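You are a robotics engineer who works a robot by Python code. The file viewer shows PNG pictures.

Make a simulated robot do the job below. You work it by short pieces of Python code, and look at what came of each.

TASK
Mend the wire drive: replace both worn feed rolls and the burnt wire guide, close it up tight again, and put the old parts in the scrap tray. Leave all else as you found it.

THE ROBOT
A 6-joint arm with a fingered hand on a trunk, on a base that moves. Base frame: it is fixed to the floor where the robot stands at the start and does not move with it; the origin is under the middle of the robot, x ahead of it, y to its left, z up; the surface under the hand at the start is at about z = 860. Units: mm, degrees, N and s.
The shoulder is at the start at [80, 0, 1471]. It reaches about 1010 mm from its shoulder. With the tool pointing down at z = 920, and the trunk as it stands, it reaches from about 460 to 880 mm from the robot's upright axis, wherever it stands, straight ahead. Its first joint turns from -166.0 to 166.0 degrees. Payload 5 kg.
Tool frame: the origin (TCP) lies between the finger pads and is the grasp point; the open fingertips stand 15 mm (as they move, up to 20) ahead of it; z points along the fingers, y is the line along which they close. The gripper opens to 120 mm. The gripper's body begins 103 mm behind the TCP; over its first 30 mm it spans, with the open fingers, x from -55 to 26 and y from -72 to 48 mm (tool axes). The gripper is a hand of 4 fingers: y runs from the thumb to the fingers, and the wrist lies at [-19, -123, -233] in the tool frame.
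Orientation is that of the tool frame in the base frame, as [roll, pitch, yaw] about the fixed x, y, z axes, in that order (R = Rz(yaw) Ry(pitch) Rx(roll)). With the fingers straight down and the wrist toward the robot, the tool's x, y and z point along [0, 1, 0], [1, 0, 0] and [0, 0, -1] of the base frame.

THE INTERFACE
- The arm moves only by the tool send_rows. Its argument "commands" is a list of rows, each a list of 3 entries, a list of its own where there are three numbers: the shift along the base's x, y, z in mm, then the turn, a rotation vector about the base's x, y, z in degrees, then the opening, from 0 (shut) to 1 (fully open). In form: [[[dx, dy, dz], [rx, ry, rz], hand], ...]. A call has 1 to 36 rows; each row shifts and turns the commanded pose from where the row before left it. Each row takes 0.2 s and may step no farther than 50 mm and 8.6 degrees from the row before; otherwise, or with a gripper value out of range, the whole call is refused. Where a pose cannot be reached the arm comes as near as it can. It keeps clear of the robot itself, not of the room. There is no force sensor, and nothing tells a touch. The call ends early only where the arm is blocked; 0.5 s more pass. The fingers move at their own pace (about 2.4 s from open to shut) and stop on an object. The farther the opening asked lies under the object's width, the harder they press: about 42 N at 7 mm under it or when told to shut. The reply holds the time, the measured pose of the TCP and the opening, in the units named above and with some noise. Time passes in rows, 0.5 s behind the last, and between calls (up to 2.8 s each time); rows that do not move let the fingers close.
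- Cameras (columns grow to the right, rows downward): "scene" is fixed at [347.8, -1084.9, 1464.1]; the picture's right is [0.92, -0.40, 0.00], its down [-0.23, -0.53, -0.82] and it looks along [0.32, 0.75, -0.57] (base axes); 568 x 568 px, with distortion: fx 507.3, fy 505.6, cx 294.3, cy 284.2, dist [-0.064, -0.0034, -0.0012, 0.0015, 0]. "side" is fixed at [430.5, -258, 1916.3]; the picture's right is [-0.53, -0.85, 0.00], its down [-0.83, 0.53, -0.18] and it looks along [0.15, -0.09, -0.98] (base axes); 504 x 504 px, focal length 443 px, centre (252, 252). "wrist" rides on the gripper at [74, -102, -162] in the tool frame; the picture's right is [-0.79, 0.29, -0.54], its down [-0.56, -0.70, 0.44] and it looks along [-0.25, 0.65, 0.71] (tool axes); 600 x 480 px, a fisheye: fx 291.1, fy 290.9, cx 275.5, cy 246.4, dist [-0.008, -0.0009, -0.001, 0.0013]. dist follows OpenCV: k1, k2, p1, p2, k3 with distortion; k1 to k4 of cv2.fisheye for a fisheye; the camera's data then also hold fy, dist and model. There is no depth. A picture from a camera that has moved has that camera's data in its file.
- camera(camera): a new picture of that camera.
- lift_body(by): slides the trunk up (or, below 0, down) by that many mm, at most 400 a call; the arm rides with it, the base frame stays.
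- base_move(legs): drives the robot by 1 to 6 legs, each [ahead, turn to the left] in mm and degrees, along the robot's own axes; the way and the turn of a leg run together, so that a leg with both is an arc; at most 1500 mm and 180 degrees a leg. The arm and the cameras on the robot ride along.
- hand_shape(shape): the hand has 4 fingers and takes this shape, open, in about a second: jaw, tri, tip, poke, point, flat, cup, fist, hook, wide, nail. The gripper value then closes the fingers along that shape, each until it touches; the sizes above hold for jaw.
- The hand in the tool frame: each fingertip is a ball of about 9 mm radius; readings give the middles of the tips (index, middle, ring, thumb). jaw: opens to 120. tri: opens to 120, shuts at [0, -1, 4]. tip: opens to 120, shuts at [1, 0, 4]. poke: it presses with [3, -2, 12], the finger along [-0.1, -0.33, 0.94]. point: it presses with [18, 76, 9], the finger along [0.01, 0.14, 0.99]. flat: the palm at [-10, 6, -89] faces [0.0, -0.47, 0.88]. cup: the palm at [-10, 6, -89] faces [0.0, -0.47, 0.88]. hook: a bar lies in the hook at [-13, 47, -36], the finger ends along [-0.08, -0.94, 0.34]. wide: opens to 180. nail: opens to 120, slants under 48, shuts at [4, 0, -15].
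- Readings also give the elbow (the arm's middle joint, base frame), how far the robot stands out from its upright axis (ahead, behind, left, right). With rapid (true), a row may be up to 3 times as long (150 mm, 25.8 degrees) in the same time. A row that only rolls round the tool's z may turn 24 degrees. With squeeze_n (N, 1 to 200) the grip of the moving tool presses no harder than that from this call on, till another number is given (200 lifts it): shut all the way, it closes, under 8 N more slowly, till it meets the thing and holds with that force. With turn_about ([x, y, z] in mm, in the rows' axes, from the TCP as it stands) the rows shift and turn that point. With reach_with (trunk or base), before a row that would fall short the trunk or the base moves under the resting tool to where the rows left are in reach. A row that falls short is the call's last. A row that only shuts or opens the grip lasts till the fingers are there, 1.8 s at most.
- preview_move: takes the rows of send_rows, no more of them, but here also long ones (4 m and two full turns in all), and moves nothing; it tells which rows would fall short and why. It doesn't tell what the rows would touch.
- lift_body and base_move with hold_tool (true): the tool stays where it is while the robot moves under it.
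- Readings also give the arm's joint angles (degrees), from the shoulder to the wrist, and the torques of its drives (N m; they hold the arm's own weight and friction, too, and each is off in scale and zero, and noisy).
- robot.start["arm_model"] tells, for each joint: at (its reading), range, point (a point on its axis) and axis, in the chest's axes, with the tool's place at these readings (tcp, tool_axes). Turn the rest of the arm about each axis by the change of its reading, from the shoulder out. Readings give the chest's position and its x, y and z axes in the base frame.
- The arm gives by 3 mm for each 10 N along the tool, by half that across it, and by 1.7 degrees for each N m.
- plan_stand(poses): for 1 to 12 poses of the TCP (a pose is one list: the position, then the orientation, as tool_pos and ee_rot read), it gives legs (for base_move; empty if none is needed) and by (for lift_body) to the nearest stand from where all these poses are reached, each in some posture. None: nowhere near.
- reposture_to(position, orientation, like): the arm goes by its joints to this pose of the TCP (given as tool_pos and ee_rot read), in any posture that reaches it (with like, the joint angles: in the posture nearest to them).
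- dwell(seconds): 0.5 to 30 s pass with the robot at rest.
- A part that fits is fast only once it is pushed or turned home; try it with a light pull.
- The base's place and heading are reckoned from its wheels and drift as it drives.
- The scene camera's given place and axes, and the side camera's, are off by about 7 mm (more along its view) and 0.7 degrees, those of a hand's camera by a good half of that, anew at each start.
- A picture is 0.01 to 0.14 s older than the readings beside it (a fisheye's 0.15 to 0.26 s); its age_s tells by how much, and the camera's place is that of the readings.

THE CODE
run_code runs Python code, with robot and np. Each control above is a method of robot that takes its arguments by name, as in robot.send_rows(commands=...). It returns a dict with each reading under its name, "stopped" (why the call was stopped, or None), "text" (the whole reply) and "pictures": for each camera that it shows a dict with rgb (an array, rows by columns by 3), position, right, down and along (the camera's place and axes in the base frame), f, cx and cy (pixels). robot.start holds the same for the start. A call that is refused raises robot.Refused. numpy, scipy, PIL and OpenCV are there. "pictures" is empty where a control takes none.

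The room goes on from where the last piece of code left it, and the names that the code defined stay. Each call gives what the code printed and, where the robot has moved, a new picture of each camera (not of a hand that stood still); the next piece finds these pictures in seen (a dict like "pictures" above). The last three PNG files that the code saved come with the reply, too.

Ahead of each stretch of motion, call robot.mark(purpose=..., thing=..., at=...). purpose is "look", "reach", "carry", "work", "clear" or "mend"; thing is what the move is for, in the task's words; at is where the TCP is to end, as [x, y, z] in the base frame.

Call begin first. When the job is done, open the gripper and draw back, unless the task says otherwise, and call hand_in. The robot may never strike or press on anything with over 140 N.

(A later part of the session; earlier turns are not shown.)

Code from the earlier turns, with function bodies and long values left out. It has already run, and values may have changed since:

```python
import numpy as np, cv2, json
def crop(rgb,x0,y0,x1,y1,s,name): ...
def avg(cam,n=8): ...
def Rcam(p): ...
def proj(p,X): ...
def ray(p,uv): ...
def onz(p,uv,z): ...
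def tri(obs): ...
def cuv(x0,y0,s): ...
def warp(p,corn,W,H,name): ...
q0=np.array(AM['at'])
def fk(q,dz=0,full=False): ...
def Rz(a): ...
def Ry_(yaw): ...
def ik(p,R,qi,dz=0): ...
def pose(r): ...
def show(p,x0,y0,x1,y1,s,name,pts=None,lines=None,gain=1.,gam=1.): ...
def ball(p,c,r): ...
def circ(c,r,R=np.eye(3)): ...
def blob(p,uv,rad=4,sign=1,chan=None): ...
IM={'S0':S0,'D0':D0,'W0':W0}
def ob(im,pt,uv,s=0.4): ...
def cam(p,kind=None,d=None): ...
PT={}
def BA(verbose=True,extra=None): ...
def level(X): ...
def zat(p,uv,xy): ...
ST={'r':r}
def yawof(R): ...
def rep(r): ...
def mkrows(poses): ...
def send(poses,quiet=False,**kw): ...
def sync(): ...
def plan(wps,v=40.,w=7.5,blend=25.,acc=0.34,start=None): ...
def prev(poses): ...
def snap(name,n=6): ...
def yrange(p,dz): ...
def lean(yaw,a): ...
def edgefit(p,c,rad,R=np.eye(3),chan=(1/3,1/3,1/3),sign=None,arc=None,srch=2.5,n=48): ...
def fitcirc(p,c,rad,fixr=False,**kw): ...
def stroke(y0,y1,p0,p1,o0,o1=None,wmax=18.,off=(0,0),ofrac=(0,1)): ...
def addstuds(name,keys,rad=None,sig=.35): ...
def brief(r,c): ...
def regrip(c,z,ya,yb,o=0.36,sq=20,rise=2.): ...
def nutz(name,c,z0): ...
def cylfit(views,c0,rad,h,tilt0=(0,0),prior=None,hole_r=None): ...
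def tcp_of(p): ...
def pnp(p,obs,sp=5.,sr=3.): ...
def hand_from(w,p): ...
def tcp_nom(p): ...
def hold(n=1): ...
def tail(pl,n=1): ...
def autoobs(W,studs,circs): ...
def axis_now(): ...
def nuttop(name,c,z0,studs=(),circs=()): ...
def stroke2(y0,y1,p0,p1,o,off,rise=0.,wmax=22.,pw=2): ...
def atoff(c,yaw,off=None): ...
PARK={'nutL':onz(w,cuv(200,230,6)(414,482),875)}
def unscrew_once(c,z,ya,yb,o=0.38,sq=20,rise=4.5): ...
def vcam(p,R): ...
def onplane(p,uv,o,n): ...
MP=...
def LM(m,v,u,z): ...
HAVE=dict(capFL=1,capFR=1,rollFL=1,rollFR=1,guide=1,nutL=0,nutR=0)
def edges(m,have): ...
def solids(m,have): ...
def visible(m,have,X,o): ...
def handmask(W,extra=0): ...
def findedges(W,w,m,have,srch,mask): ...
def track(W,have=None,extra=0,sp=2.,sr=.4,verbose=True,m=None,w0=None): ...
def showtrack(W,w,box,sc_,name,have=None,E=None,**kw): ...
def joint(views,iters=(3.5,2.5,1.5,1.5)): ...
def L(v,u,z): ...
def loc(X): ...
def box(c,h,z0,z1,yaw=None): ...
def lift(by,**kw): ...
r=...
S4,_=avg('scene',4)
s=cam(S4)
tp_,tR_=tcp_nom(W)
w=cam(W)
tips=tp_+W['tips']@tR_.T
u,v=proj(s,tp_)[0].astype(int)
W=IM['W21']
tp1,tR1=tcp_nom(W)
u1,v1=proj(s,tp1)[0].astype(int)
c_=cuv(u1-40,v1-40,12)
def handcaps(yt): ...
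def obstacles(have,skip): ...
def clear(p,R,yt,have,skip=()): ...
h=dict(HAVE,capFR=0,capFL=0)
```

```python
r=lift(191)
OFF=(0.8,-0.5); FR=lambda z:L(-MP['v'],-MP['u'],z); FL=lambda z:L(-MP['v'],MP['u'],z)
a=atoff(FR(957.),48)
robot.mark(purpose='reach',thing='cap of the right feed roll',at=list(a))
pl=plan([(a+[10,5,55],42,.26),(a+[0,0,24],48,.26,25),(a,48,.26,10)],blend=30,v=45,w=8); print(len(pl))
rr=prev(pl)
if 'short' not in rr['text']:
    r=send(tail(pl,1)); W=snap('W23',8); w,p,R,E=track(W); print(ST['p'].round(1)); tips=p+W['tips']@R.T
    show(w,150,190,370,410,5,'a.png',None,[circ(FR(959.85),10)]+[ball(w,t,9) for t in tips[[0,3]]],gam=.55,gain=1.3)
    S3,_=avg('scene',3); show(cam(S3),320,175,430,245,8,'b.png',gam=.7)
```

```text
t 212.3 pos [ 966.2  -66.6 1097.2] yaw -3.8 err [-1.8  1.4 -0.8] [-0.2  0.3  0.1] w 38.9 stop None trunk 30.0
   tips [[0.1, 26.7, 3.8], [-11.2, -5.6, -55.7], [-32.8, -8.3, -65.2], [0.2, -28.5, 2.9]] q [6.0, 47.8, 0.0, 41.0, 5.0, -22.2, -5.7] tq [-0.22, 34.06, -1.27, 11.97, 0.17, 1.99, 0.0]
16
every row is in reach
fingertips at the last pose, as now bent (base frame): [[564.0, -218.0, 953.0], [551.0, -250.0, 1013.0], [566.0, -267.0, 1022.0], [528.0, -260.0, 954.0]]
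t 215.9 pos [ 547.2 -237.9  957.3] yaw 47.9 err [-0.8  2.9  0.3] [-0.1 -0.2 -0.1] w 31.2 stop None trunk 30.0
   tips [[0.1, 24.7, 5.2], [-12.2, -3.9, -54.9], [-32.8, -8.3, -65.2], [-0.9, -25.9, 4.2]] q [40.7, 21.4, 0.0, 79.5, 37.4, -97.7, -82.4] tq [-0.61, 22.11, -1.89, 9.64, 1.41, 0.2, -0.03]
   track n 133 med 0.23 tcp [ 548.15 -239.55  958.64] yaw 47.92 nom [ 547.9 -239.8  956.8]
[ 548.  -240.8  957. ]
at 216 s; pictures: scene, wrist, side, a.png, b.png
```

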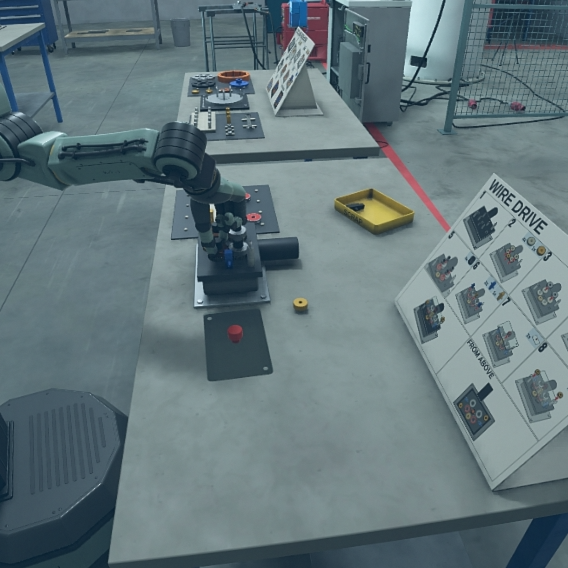

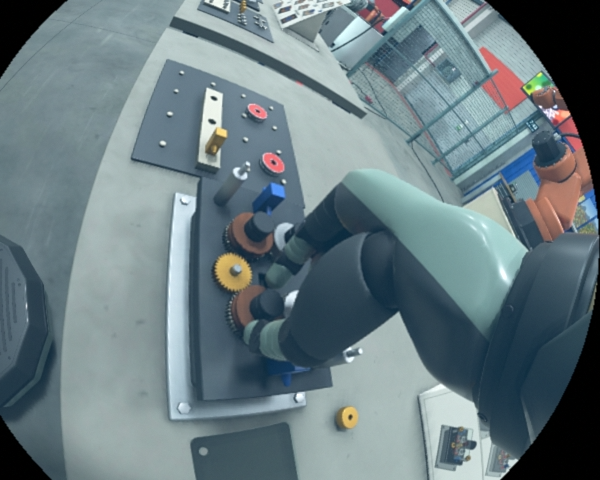

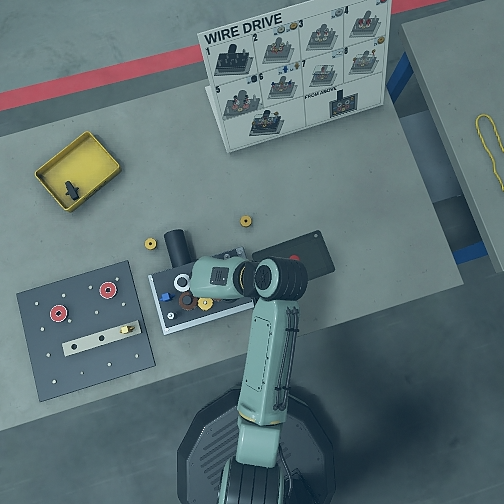

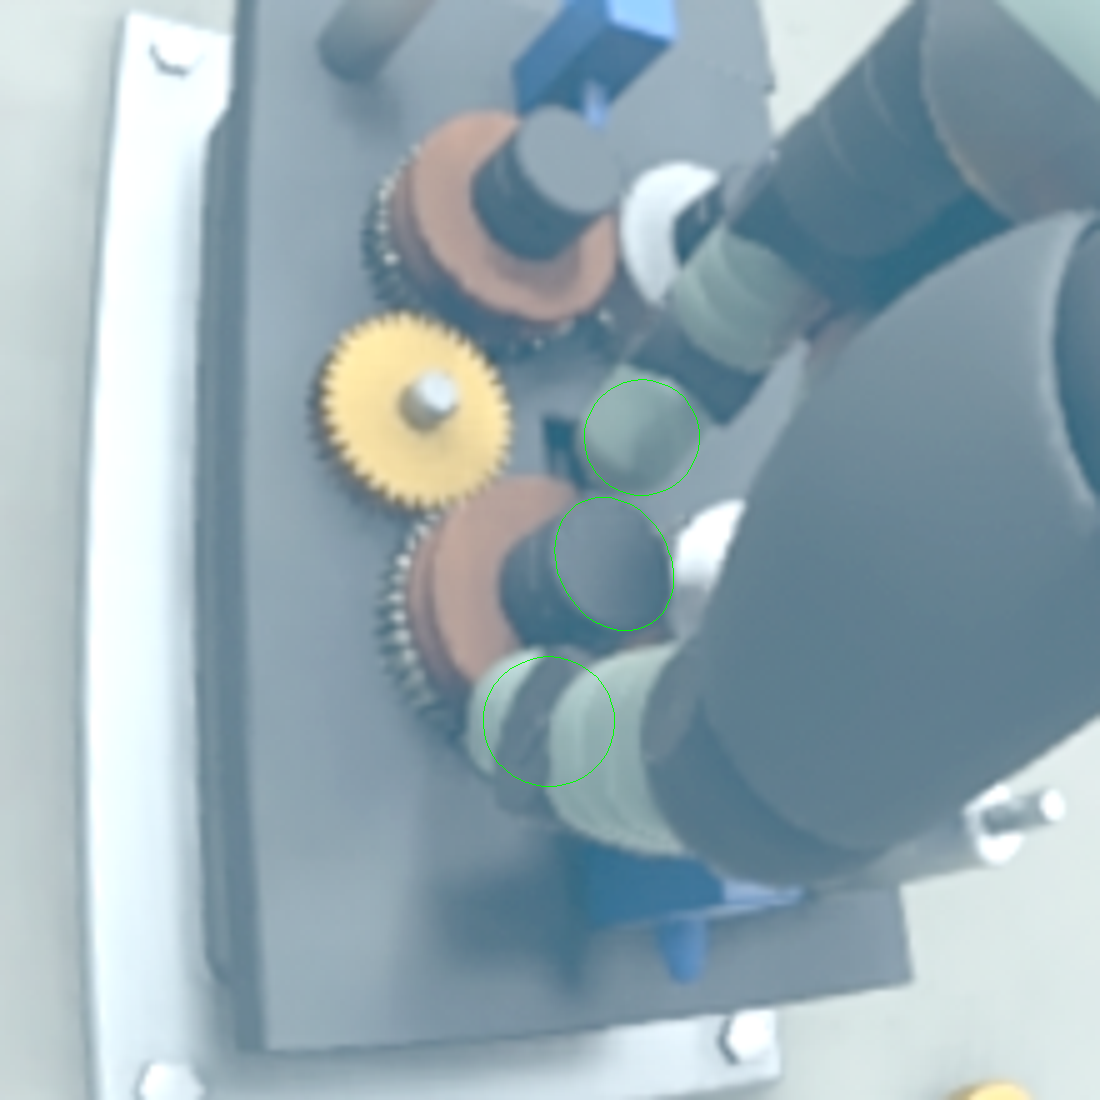

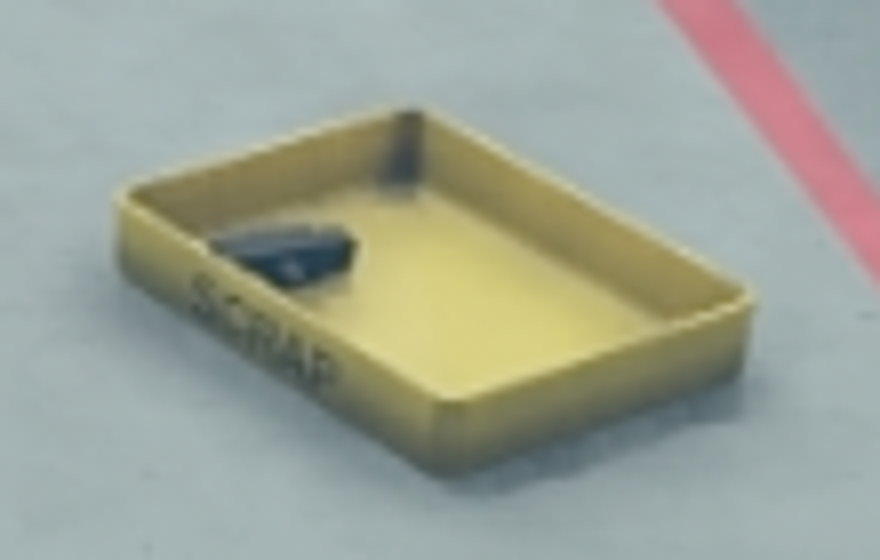

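```python
ST['p']=ST['p']+[0,.8,.6]; a=atoff(FR(957.),48); R=ST['R']
robot.mark(purpose='work',thing='cap of the right feed roll: pull off',at=list(a+[0,0,25]))
r=send([(a,R,.24),(a,R,0.),(a,R,0.),(a,R,0.)],squeeze_n=32); W=snap('W24',6); w,p0,R_,E=track(W)
c,rad,e,n=fitcirc(w,FR(959.85),10,srch=1.5); print(loc(c),rad)
r=send(tail(plan([(a+[0,0,8],R,0)],v=2.5))); W=snap('W25',6); w,p,R_,E=track(W,dict(HAVE,capFR=0)); print(ST['p'].round(1))
dz=p[2]-p0[2]; print(dz)
show(w,190,220,350,380,6,'a.png',None,[circ(FR(959.85+dz),10),circ(FR(942),20)],gam=.55,gain=1.3)
```

```text
t 217.4 pos [ 547.4 -238.2  957.1] yaw 47.7 err [-0.6  2.6  0.1] [ 0.  -0.4 -0.3] w 23.3 stop None trunk 30.0
   tips [[3.1, 16.2, 3.1], [-10.9, -3.9, -62.6], [-33.0, -7.6, -70.4], [0.4, -19.4, 2.2]] q [40.8, 21.4, 0.0, 79.5, 37.6, -97.6, -82.5] tq [-0.12, 19.63, -1.2, 8.5, 1.2, -0.18, -0.15]
   track n 128 med 0.21 tcp [ 548.39 -239.87  957.29] yaw 47.82 nom [ 548.4 -238.8  957.3]
[-20.87 -33.84 959.85] 10.257931426517146
t 219.5 pos [ 546.3 -240.2  963.8] yaw 47.9 err [-1.7  0.6 -1.2] [-0.3 -0.2 -0.1] w 16.6 stop None trunk 30.0
   tips [[1.5, 14.9, 4.2], [-10.9, -2.4, -66.8], [-32.9, -5.6, -76.4], [2.2, -16.8, 3.0]] q [40.8, 21.5, 0.0, 80.6, 37.5, -98.6, -81.8] tq [0.52, 23.04, -1.66, 8.95, 1.46, 0.09, -0.06]
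   track n 133 med 0.18 tcp [ 547.65 -240.17  964.86] yaw 47.89 nom [ 547.2 -239.7  963.5]
[ 548.  -240.8  965. ]
7.572046333249318
at 219 s; pictures: scene, wrist, side, a.png
```

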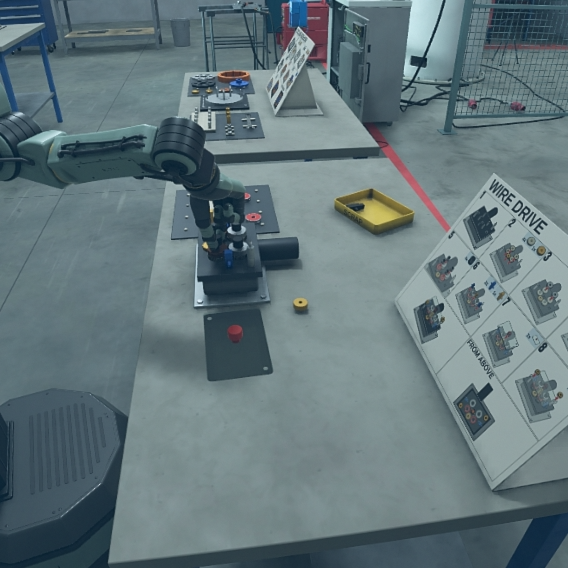

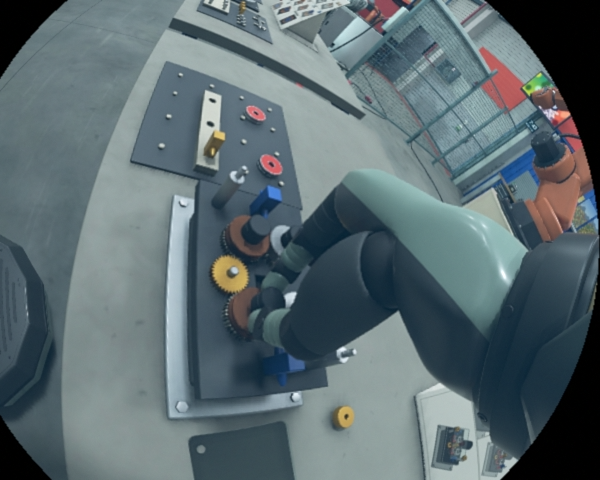

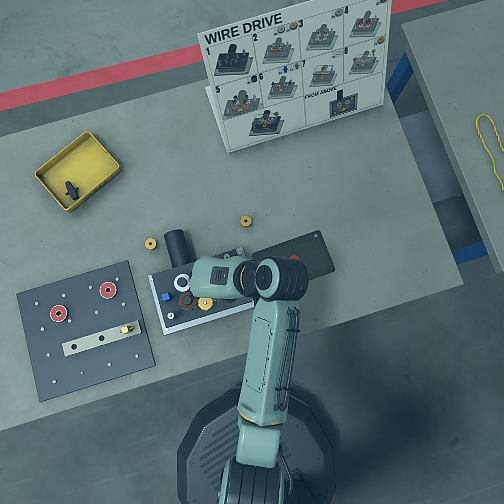

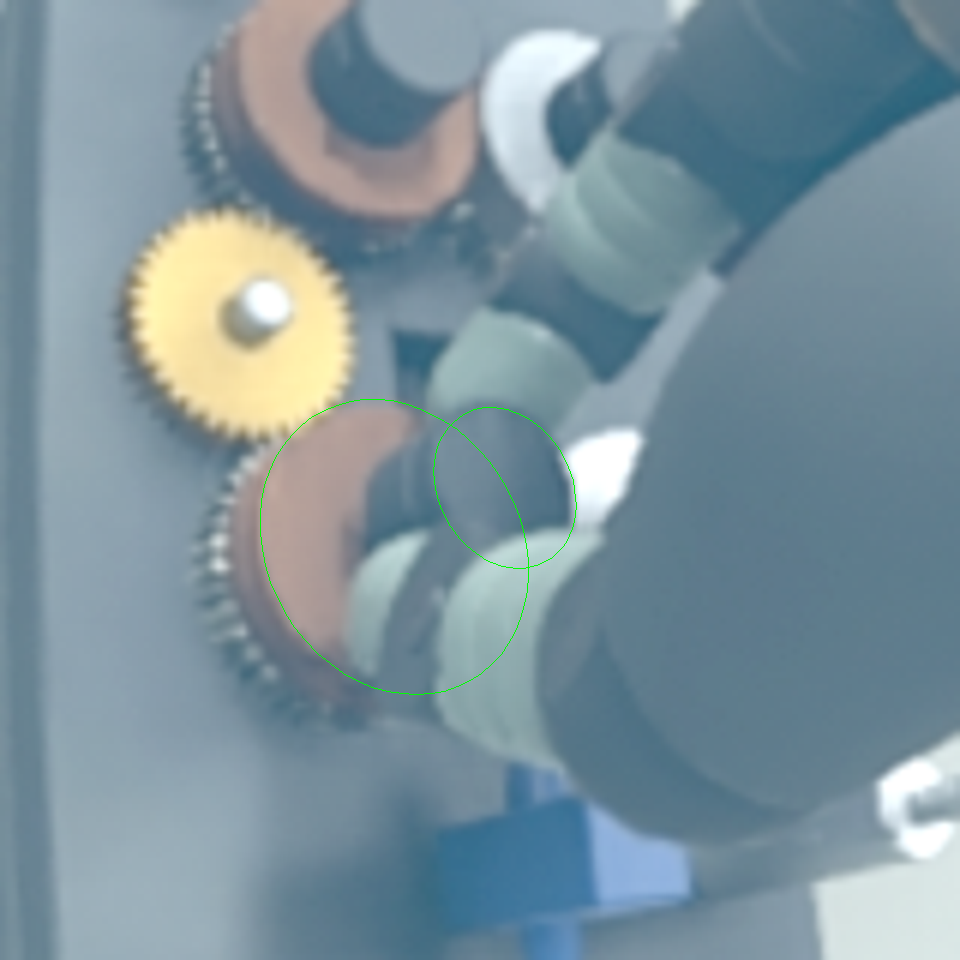

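```python
pkFR=L(142,-70,876.5); a=atoff(pkFR,0); p=ST['p']
robot.mark(purpose='carry',thing='cap of the right feed roll, to be laid by on the table',at=list(a))
pl=plan([(p+[0,0,14],48,0,8),(p+[0,0,48],44,0,20),(a+[0,0,130],8,0),(a+[0,0,14],0,0),(a,0,0,6)],blend=25,v=40,w=8); print(len(pl))
rr=prev(pl)
if 'short' not in rr['text']:
    r=send(tail(pl,1),squeeze_n=20); W=snap('W26',8); w=cam(W); tp_,tR_=tcp_nom(W); print(tp_.round(1))
    show(w,190,220,350,380,6,'a.png',None,[circ([*pkFR[:2],879],10),circ([*pkFR[:2],861],10)],gam=.55,gain=1.3)
    S3,_=avg('scene',3); s=cam(S3); u,v=proj(s,pkFR)[0].astype(int); show(s,u-30,v-35,u+30,v+25,14,'b.png',None,[circ([*pkFR[:2],879],10),circ([*pkFR[:2],861],10)],gam=.6)
```

```text
16
every row is in reach
fingertips at the last pose, as now bent (base frame): [[708.0, -316.0, 871.0], [690.0, -328.0, 942.0], [687.0, -350.0, 951.0], [676.0, -316.0, 872.0]]
t 223.0 pos [ 693.4 -319.8  874.9] yaw -0.2 err [-1.5 -1.1 -1.6] [-0.1 -0.1 -0.2] w 16.8 stop None trunk 30.0
   tips [[3.5, 16.5, 4.6], [-10.9, -3.3, -69.4], [-32.4, -4.7, -77.6], [1.6, -15.2, 3.1]] q [34.5, 36.8, 0.0, 39.7, 27.2, -47.9, -47.7] tq [0.21, 27.07, -1.49, 9.57, 0.78, 0.84, -0.15]
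[ 695.2 -318.7  874.7]
at 223 s; pictures: scene, wrist, side, a.png, b.png
```

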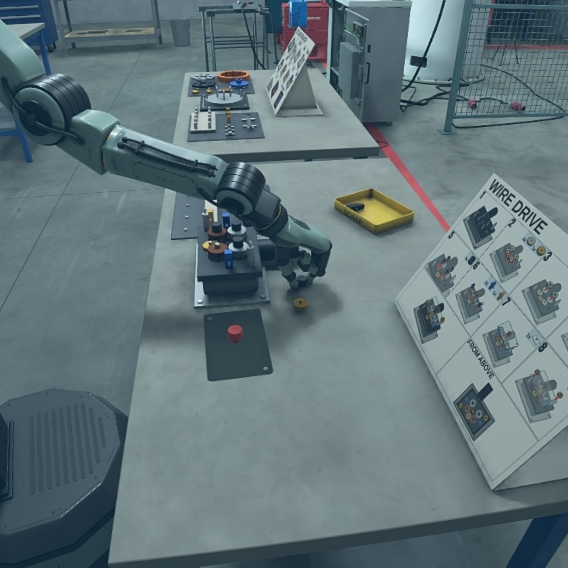

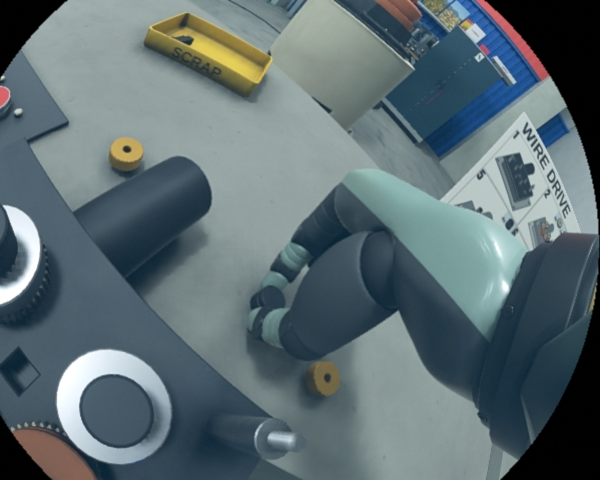

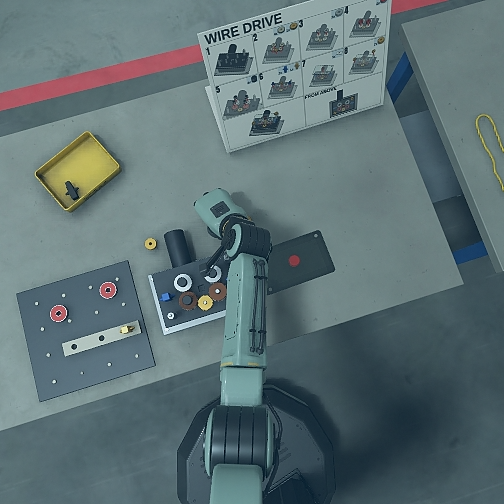

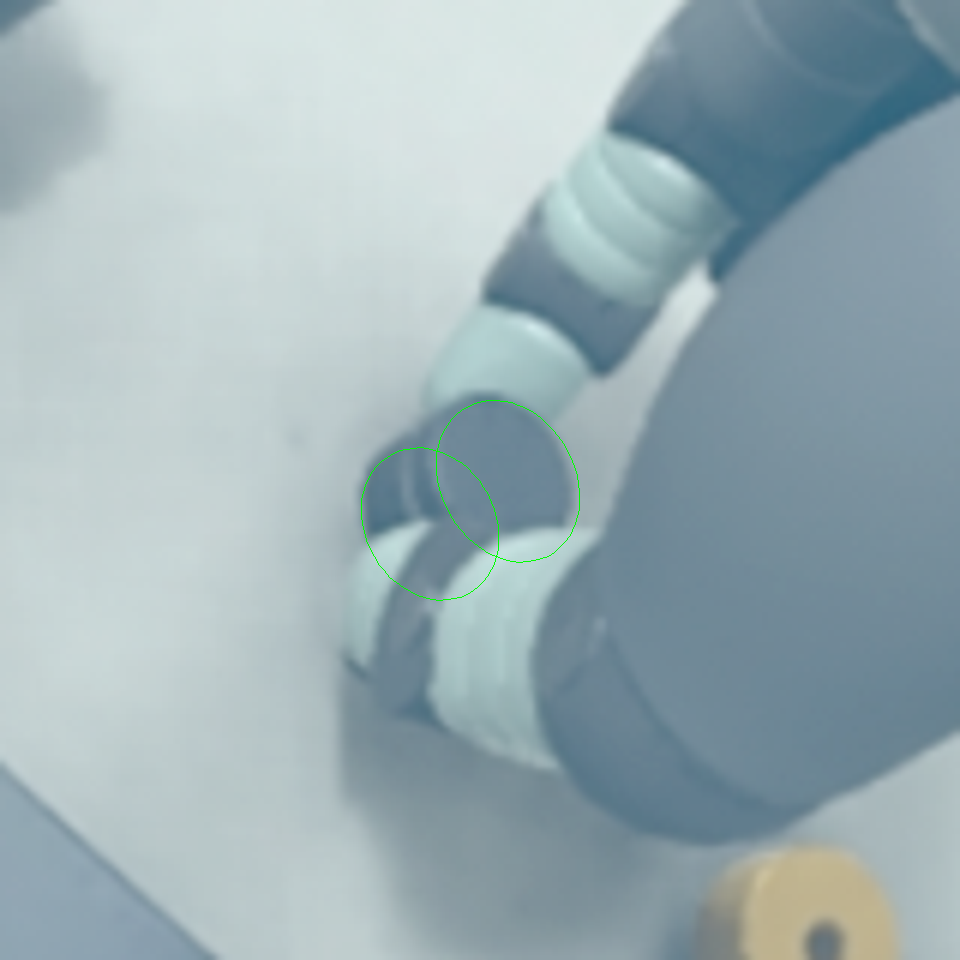

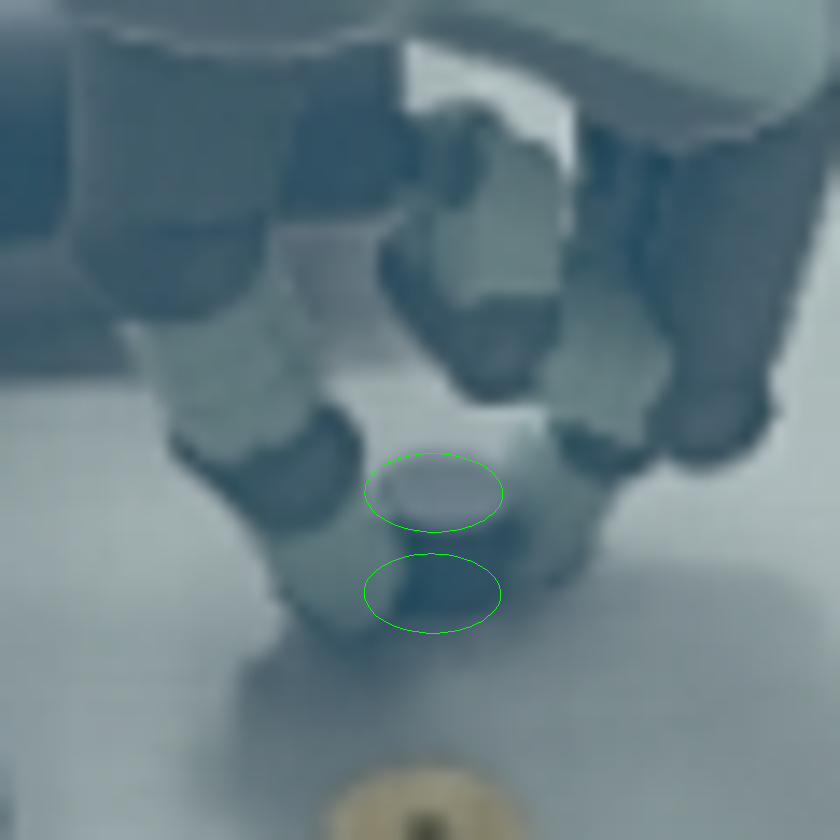

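```python
HAVE['capFR']=0
p=ST['p']-[0,0,.7]; R=ST['R']
robot.mark(purpose='reach',thing='right worn feed roll',at=list(FR(943.5)))
r=send([(p,R,0.),(p,R,.3),(p,R,.3)],quiet=True); W=snap('W27',6); w,p_,R_,E=track(W); c,rad,e,n=fitcirc(w,[*pkFR[:2],879.],10,srch=3); print(c,rad,e,n); PARK['capFR']=c
OFF=(0.8,-0.5); a=atoff(FR(943.5),45)
pl=plan([(p+[0,0,22],0,.32,14),(p+[0,0,125],6,.38),(a+[0,0,62],42,.385),(a+[0,0,24],45,.385,20),(a,45,.385,8)],blend=28,v=40,w=8); print(len(pl))
r=send(tail(pl,1)); W=snap('W28',8); w,p,R,E=track(W); print(ST['p'].round(1)); tips=p+W['tips']@R.T
show(w,190,220,350,380,6,'a.png',[FR(z) for z in(942,946,950,954,958)],[circ(FR(942),20),circ(FR(942),5)]+[ball(w,t,9) for t in tips[[0,3]]],gam=.55,gain=1.3)
show(cam(IM['W26']),0,320,80,420,10,'b.png',gam=.55,gain=1.3)
```

```text
track n 100 med 0.28 tcp [ 694.03 -319.08  873.85] yaw -0.2 nom [ 695.2 -318.   876.1]
[ 693.27779553 -315.41425234  879.        ] 10.350730392022983 0.17491835106042347 47
16
t 228.9 pos [ 547.3 -240.9  941.9] yaw 45.0 err [-0.7 -0.  -1.6] [ 0.  -0.1  0. ] w 44.2 stop None trunk 30.0
   tips [[-0.5, 32.2, 4.2], [-11.1, -3.7, -56.1], [-32.9, -7.9, -65.6], [0.2, -33.2, 3.4]] q [40.9, 20.3, 0.0, 78.6, 37.1, -94.5, -81.5] tq [-0.43, 21.76, -1.32, 9.93, 1.44, 0.1, -0.11]
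   track n 112 med 0.22 tcp [ 547.64 -240.19  944.3 ] yaw 44.99 nom [ 546.7 -239.2  941.1]
[ 548.  -240.9  943.5]
at 229 s; pictures: scene, wrist, side, a.png, b.png
```

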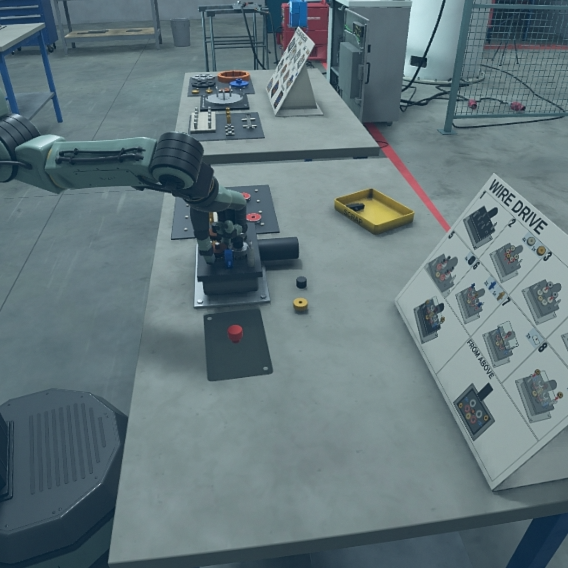

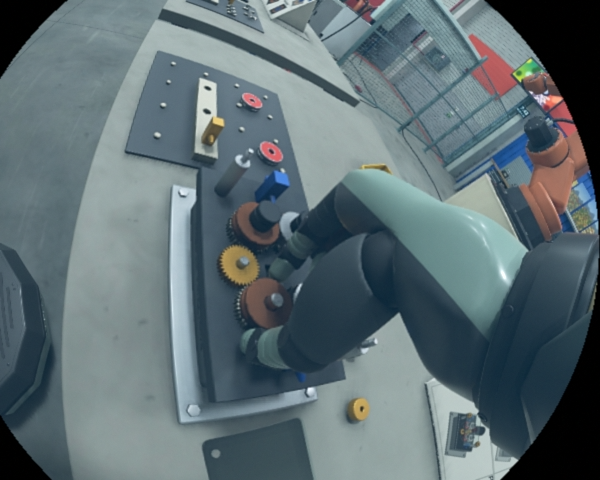

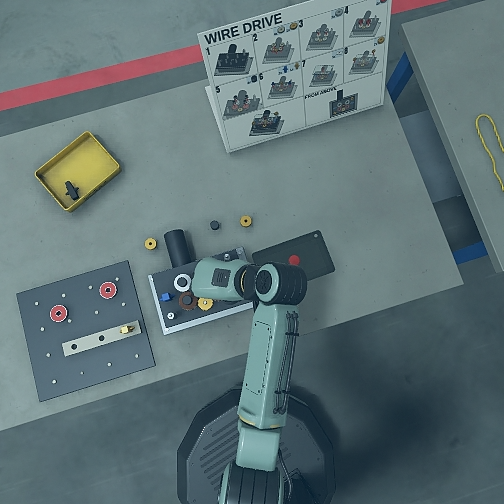

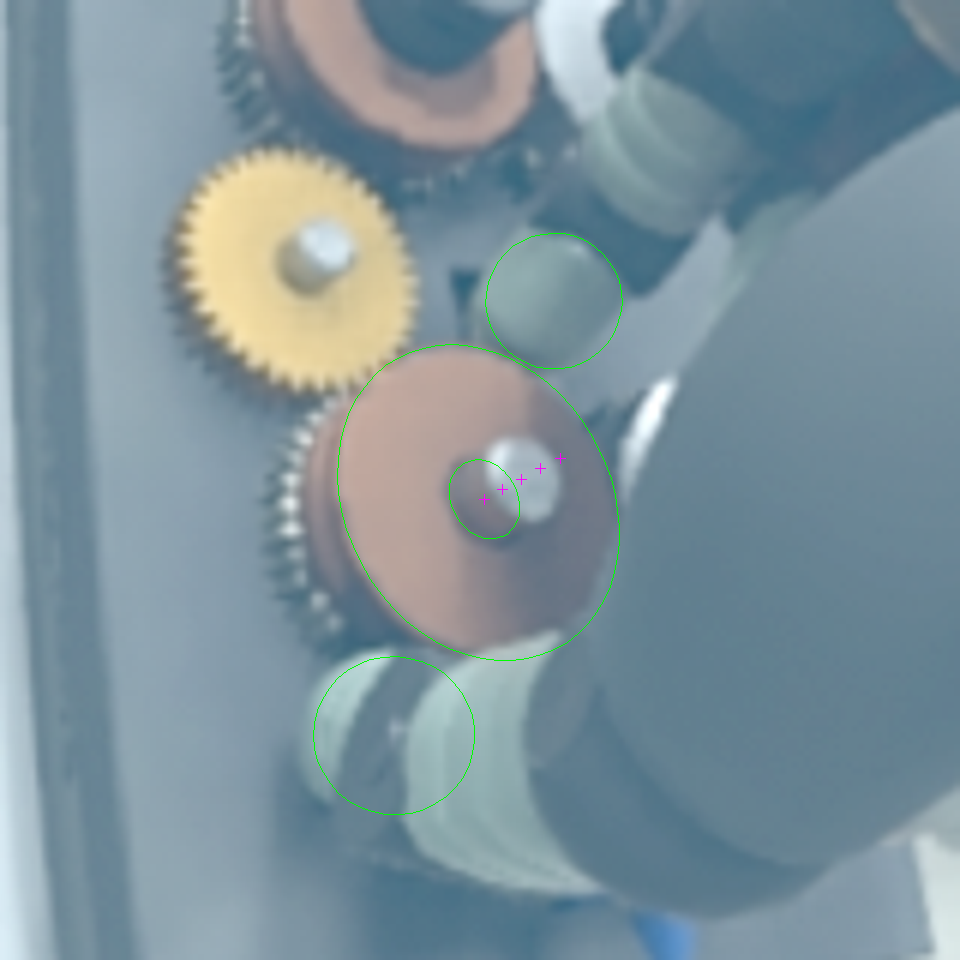

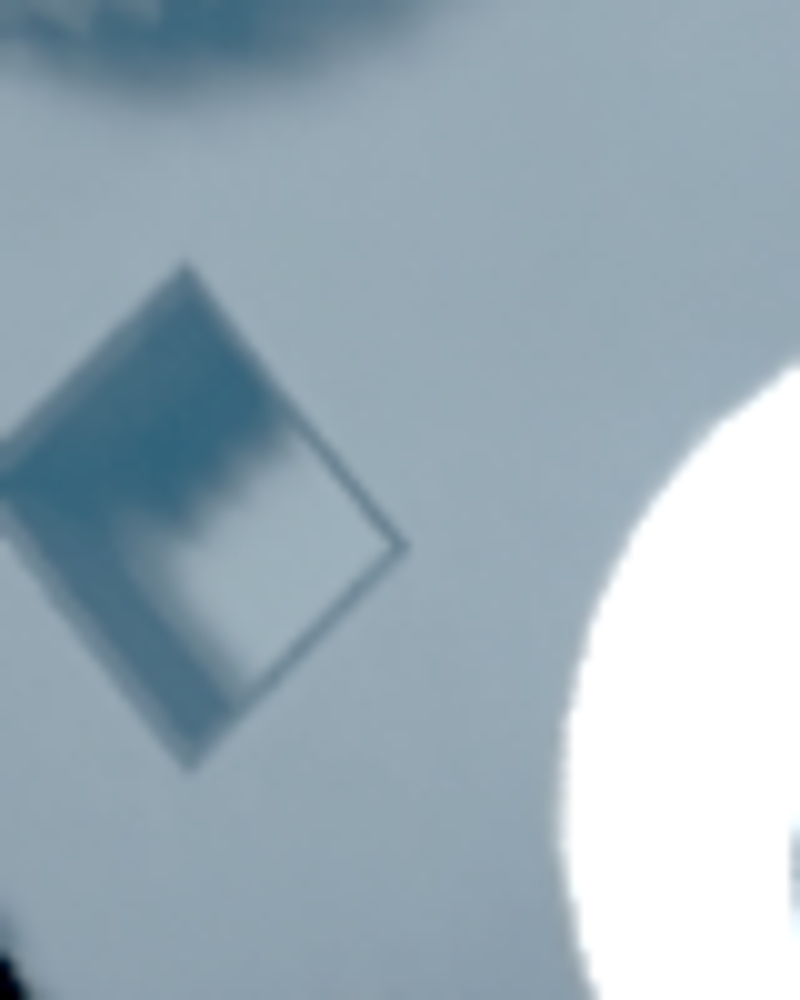

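```python
a=ST['p'].copy(); R=ST['R']
robot.mark(purpose='work',thing='right worn feed roll: pull off',at=list(a+[0,0,30]))
r=send([(a,R,0.),(a,R,0.),(a,R,0.)],squeeze_n=22); W=snap('W29',8); w,p0,R_,E=track(W)
c,rad,e,n=fitcirc(w,FR(950.3),5.2,srch=1.5,n=24); print('spindle',loc(c),rad,e)
r=send(tail(plan([(a+[0,0,28],R,0)],v=5))); W=snap('W30',8); w,p,R_,E=track(W,extra=34); print(ST['p'].round(1))
dz=p[2]-p0[2]; print(dz)
show(w,170,220,350,400,6,'a.png',[FR(950.3)],[circ(FR(942+dz),20)],gam=.55,gain=1.3)
```

```text
t 230.6 pos [ 547.1 -241.2  941.6] yaw 45.0 err [-0.9 -0.3 -1.9] [-0.1 -0.2  0. ] w 33.3 stop None trunk 30.0
   tips [[1.2, 24.8, 4.9], [-10.9, -4.6, -66.7], [-32.8, -7.1, -75.6], [-0.5, -26.0, 2.9]] q [41.0, 20.3, 0.0, 78.6, 37.1, -94.5, -81.5] tq [-0.29, 22.7, -1.44, 10.04, 1.67, 0.13, -0.07]
   track n 113 med 0.24 tcp [ 547.24 -240.53  942.03] yaw 44.97 nom [ 546.6 -239.5  940.8]
spindle [-20.07 -33.73 950.3 ] 5.034302990431034 0.10506042641984638
t 233.0 pos [ 547.1 -239.5  970.5] yaw 45.0 err [-0.9  1.4 -1. ] [-0.1 -0.2  0. ] w 33.3 stop None trunk 30.0
   tips [[1.2, 24.8, 4.9], [-11.2, -3.9, -69.3], [-33.2, -5.9, -76.4], [-0.5, -26.0, 2.9]] q [40.9, 20.7, 0.0, 83.0, 37.4, -98.2, -78.6] tq [-0.31, 21.93, -1.66, 10.32, 1.63, 0.12, -0.03]
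   track n 135 med 0.2 tcp [ 547.66 -240.43  970.81] yaw 44.96 nom [ 546.5 -239.7  970.8]
[ 548.  -240.9  971.5]
28.775421922641726
at 233 s; pictures: scene, wrist, side, a.png
```

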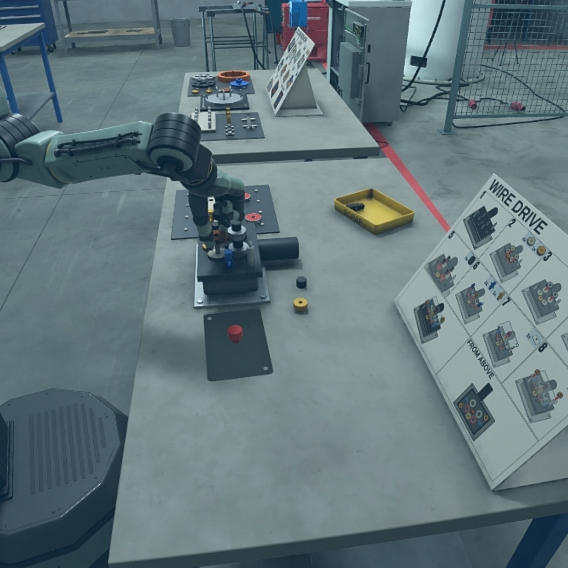

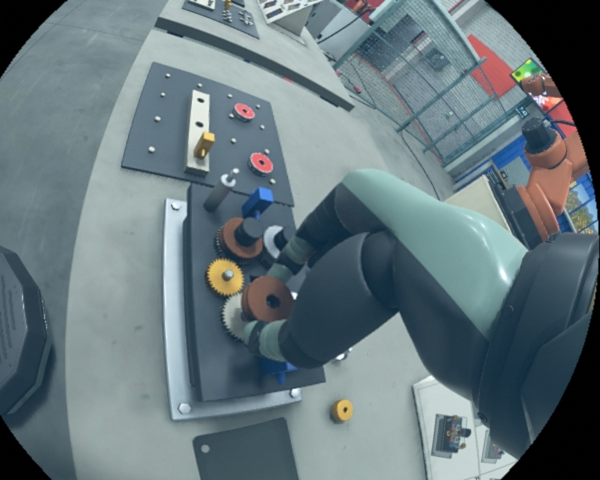

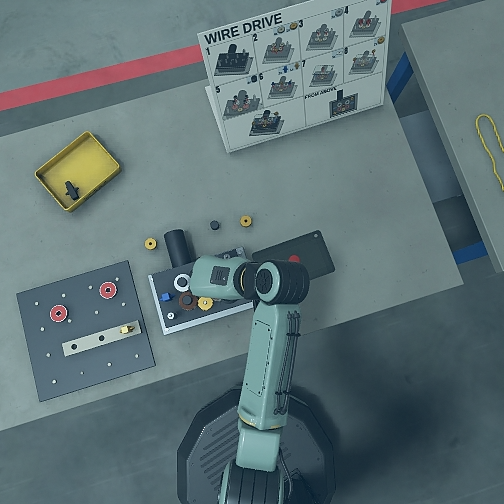

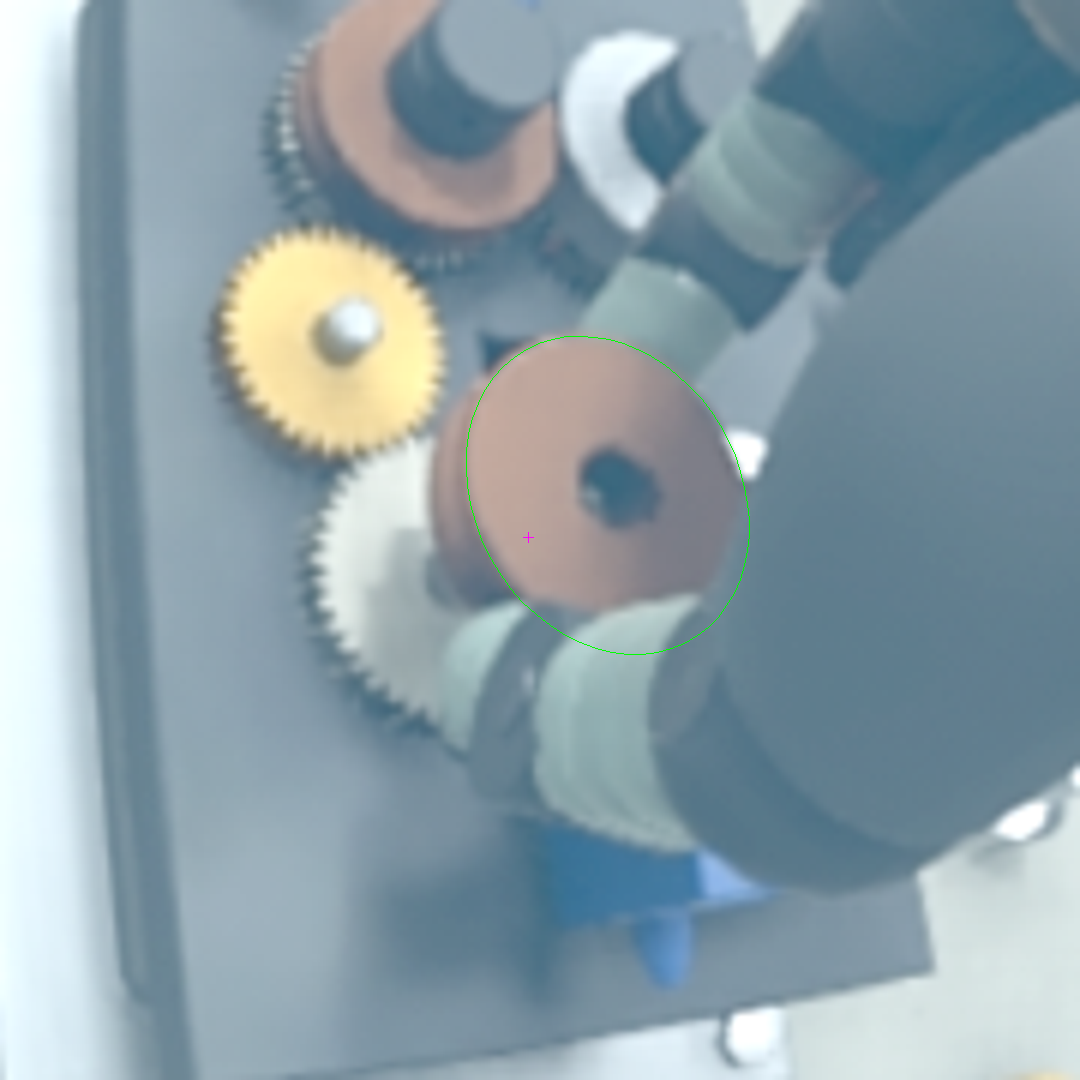

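```python
HAVE['rollFR']=0
w22=cam(IM['W22']); c_=cuv(120,170,4); D3,_=avg('side',3); d3=cam(D3); cd=cuv(20,115,8)
for a_,b_ in(((355,287),(120,470)),((385,742),(370,760)),((1015,882),(797,408))): print(tri([(w22,c_(*a_)),(d3,cd(*b_))]))
t1=np.array([982,-150,889.]); R1=lean(-8,19)
print([(dz,round(ik(t1,R1,q0.copy(),dz)[1],1),int(ik(t1,R1,q0.copy(),dz)[0][3])) for dz in(-200,-220,-240,-260)])
DZ=295.
robot.mark(purpose='carry',thing='right worn feed roll, to the scrap tray',at=list(t1))
p=ST['p']
pl=plan([(p+[0,0,45],43,0,20),(t1+[0,0,DZ],R1,0)],blend=25,v=45); print(len(pl))
rr=prev(pl)
if 'short' not in rr['text']:
    r=send(pl)
    if not r['stopped']:
        r=lift(-DZ); W=snap('W31',4); show(cam(W),120,170,400,430,4,'b.png',gam=.7)
        S3,_=avg('scene',3); show(cam(S3),310,150,430,245,8,'a.png',gam=.7)
```

```text
(array([1033.85632329,  -13.82409334,  888.60058074]), [array([0.2, 0.3]), array([-0.1,  0. ])])
(array([912.46733413, -35.56972099, 887.8870391 ]), [array([-0.2, -1.2]), array([0.3, 0.1])])
(array([ 943.64752911, -196.92080587,  886.60840975]), [array([0.2, 1.3]), array([-0.4, -0.3])])
[(-200, np.float64(0.1), 11), (-220, np.float64(0.0), 25), (-240, np.float64(0.0), 30), (-260, np.float64(0.0), 33)]
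16
every row is in reach
fingertips at the last pose, as now bent (base frame): [[1006.0, -151.0, 1186.0], [954.0, -156.0, 1247.0], [946.0, -177.0, 1254.0], [957.0, -146.0, 1172.0]]
t 236.5 pos [ 980.8 -149.4 1182.3] yaw -8.0 err [-1.2  0.6 -1.7] [-0.2  0.3 -0.1] w 32.2 stop None trunk 30.0
   tips [[1.2, 24.8, 4.9], [-11.2, -3.9, -69.3], [-33.2, -5.9, -76.4], [-0.5, -26.0, 2.9]] q [11.3, 63.4, 0.0, 30.2, 4.3, -37.9, -5.3] tq [-1.31, 38.33, -1.22, 12.47, 0.29, 2.12, -0.07]
t 240.3 pos [ 981.5 -148.4  888.7] yaw -7.9 err [-0.5  1.6 -0.3] [-0.3  0.2 -0. ] w 32.1 stop None trunk 325.0
   tips [[1.2, 24.8, 4.9], [-10.9, -3.0, -70.6], [-33.1, -5.0, -78.8], [0.6, -25.5, 2.9]] q [11.3, 63.4, 0.0, 29.7, 4.3, -37.4, -5.4] tq [-0.36, 36.29, -1.8, 10.64, 0.19, 1.68, -0.04]
at 240 s; pictures: scene, wrist, side, b.png, a.png
```

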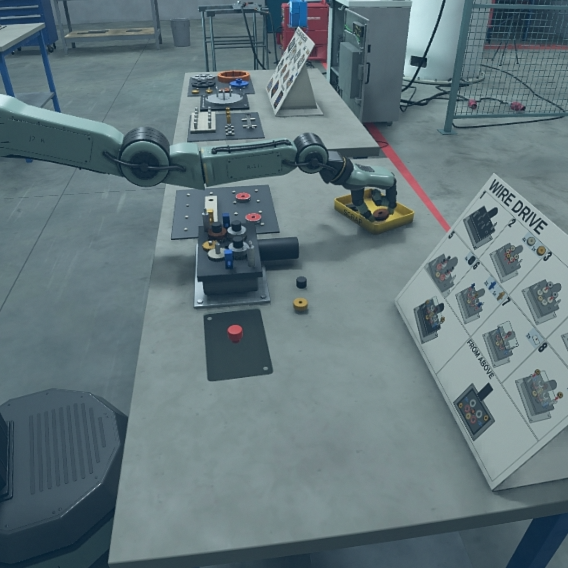

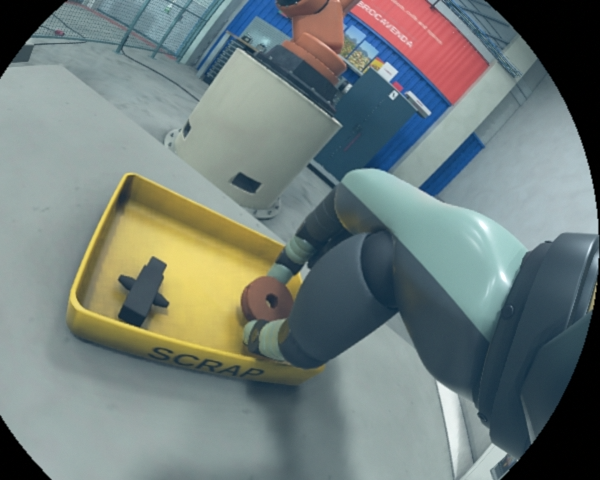

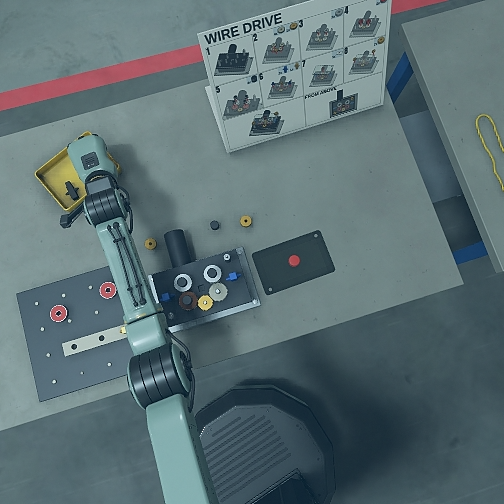

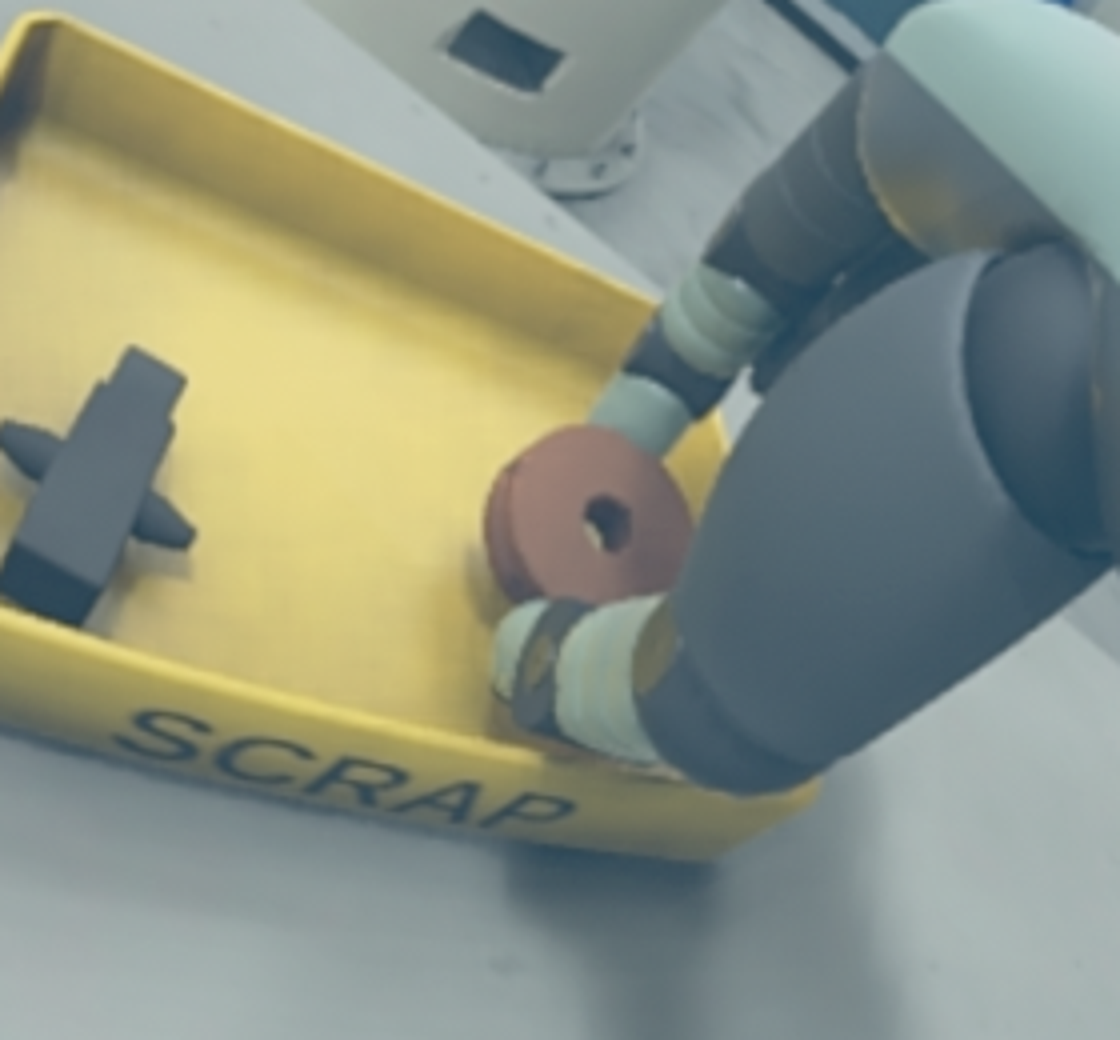

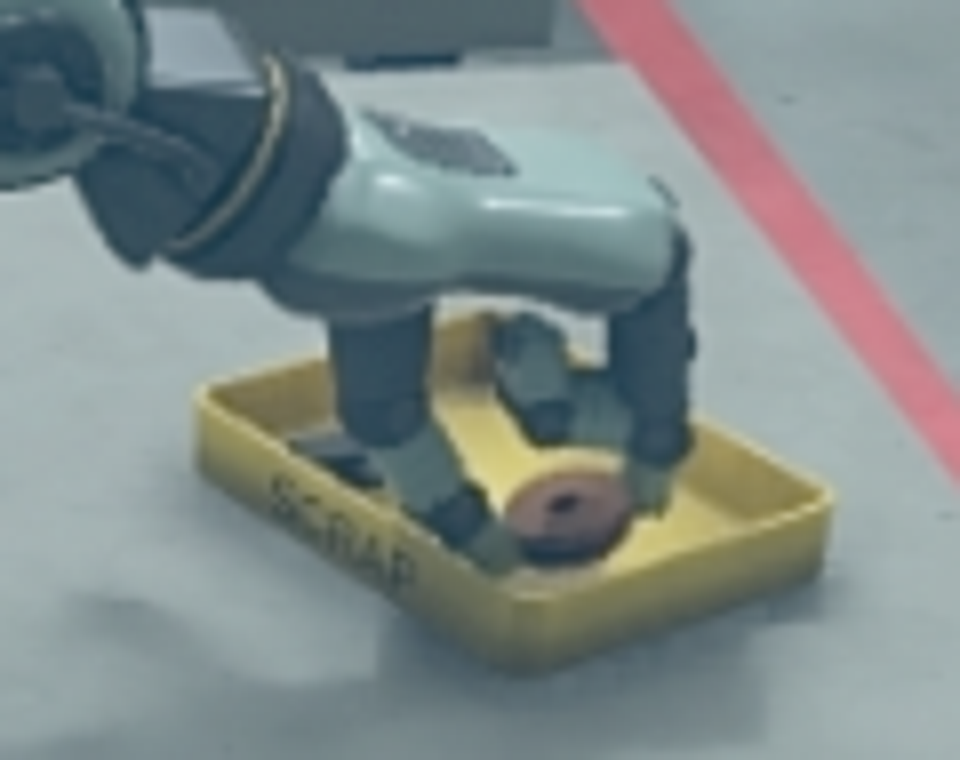

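```python
p=ST['p']; R=ST['R']
robot.mark(purpose='clear',thing='right worn feed roll',at=list(p+[7,0,295]))
r=send([(p+[4,0,0],R,.2),(p+[7,0,-1],R,.4),(p+[7,0,-1],R,.4),(p+[7,0,-1],R,.4)])
r=lift(295)
print(PT['new1'],PT['new2'])
n2=PT['new2'].copy(); a=atoff([n2[0],n2[1],877.],-8)
robot.mark(purpose='reach',thing='new feed roll',at=list(a))
pl=plan([(a+[5,-5,70],-8,.45),(a+[0,0,25],-8,.45,25),(a,-8,.45,9)],blend=35,v=45); print(len(pl))
rr=prev(pl)
if 'short' not in rr['text']:
    r=send(tail(pl,1)); W=snap('W32',8); w=cam(W); tp_,tR_=tcp_nom(W); tips=tp_+W['tips']@tR_.T
    c,rad,e,n=fitcirc(w,n2,18.3,chan=(1,-.5,-.5),sign=-1,srch=3.5,arc=(20,200)); print(c,rad,e,n,((c-tp_)@tR_).round(2))
    show(w,170,220,350,400,6,'a.png',[n2],[circ(c,18.3)]+[ball(w,t,9) for t in tips[[0,3]]],gam=.7)
    S3,_=avg('scene',3); show(cam(S3),320,175,430,245,8,'b.png',gam=.7)
```

```text
t 241.6 pos [ 988.6 -150.5  888.7] yaw -7.9 err [-0.4 -0.5  0.7] [-0.3  0.2 -0. ] w 47.1 stop None trunk 325.0
   tips [[0.0, 33.4, 4.1], [-10.8, -3.3, -63.4], [-32.9, -7.6, -72.8], [-0.1, -30.6, 2.8]] q [11.2, 67.8, 0.0, 20.4, 4.7, -32.4, -6.0] tq [-0.39, 33.26, -1.08, 8.84, 0.15, 0.9, -0.14]
t 246.2 pos [ 987.6 -149.1 1178.9] yaw -7.9 err [-1.4  0.9 -4.1] [-0.3  0.3 -0. ] w 48.0 stop None trunk 30.0
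   tips [[-0.2, 33.1, 5.3], [-11.6, -4.0, -56.4], [-33.5, -8.6, -65.8], [0.4, -34.1, 3.3]] q [11.2, 67.2, 0.0, 21.3, 4.7, -32.7, -5.9] tq [0.36, 38.25, -1.48, 11.5, 0.28, 1.75, 0.0]
[694.82372351 -23.46260115 875.313946  ] [708.75273656 100.00979546 874.56619539]
17
every row is in reach
fingertips at the last pose, as now bent (base frame): [[741.0, 95.0, 870.0], [703.0, 90.0, 931.0], [696.0, 68.0, 941.0], [675.0, 104.0, 871.0]]
t 250.0 pos [709.4  98.6 879.5] yaw -7.7 err [ 0.3 -0.5  2.5] [0.  0.  0.3] w 53.9 stop None trunk 30.0
   tips [[0.2, 36.5, 5.2], [-11.6, -4.0, -56.4], [-33.5, -8.6, -65.8], [-0.5, -37.3, 3.9]] q [-10.8, 20.0, 0.0, 68.3, -13.7, -53.5, 23.2] tq [-0.84, 16.73, -1.44, 7.13, 0.33, 0.6, -0.19]
[708.86074024 101.45522491 874.56619539] 18.345505172831185 0.05118689208018967 48 [ 2.65 -1.54  4.73]
at 250 s; pictures: scene, wrist, side, a.png, b.png
```

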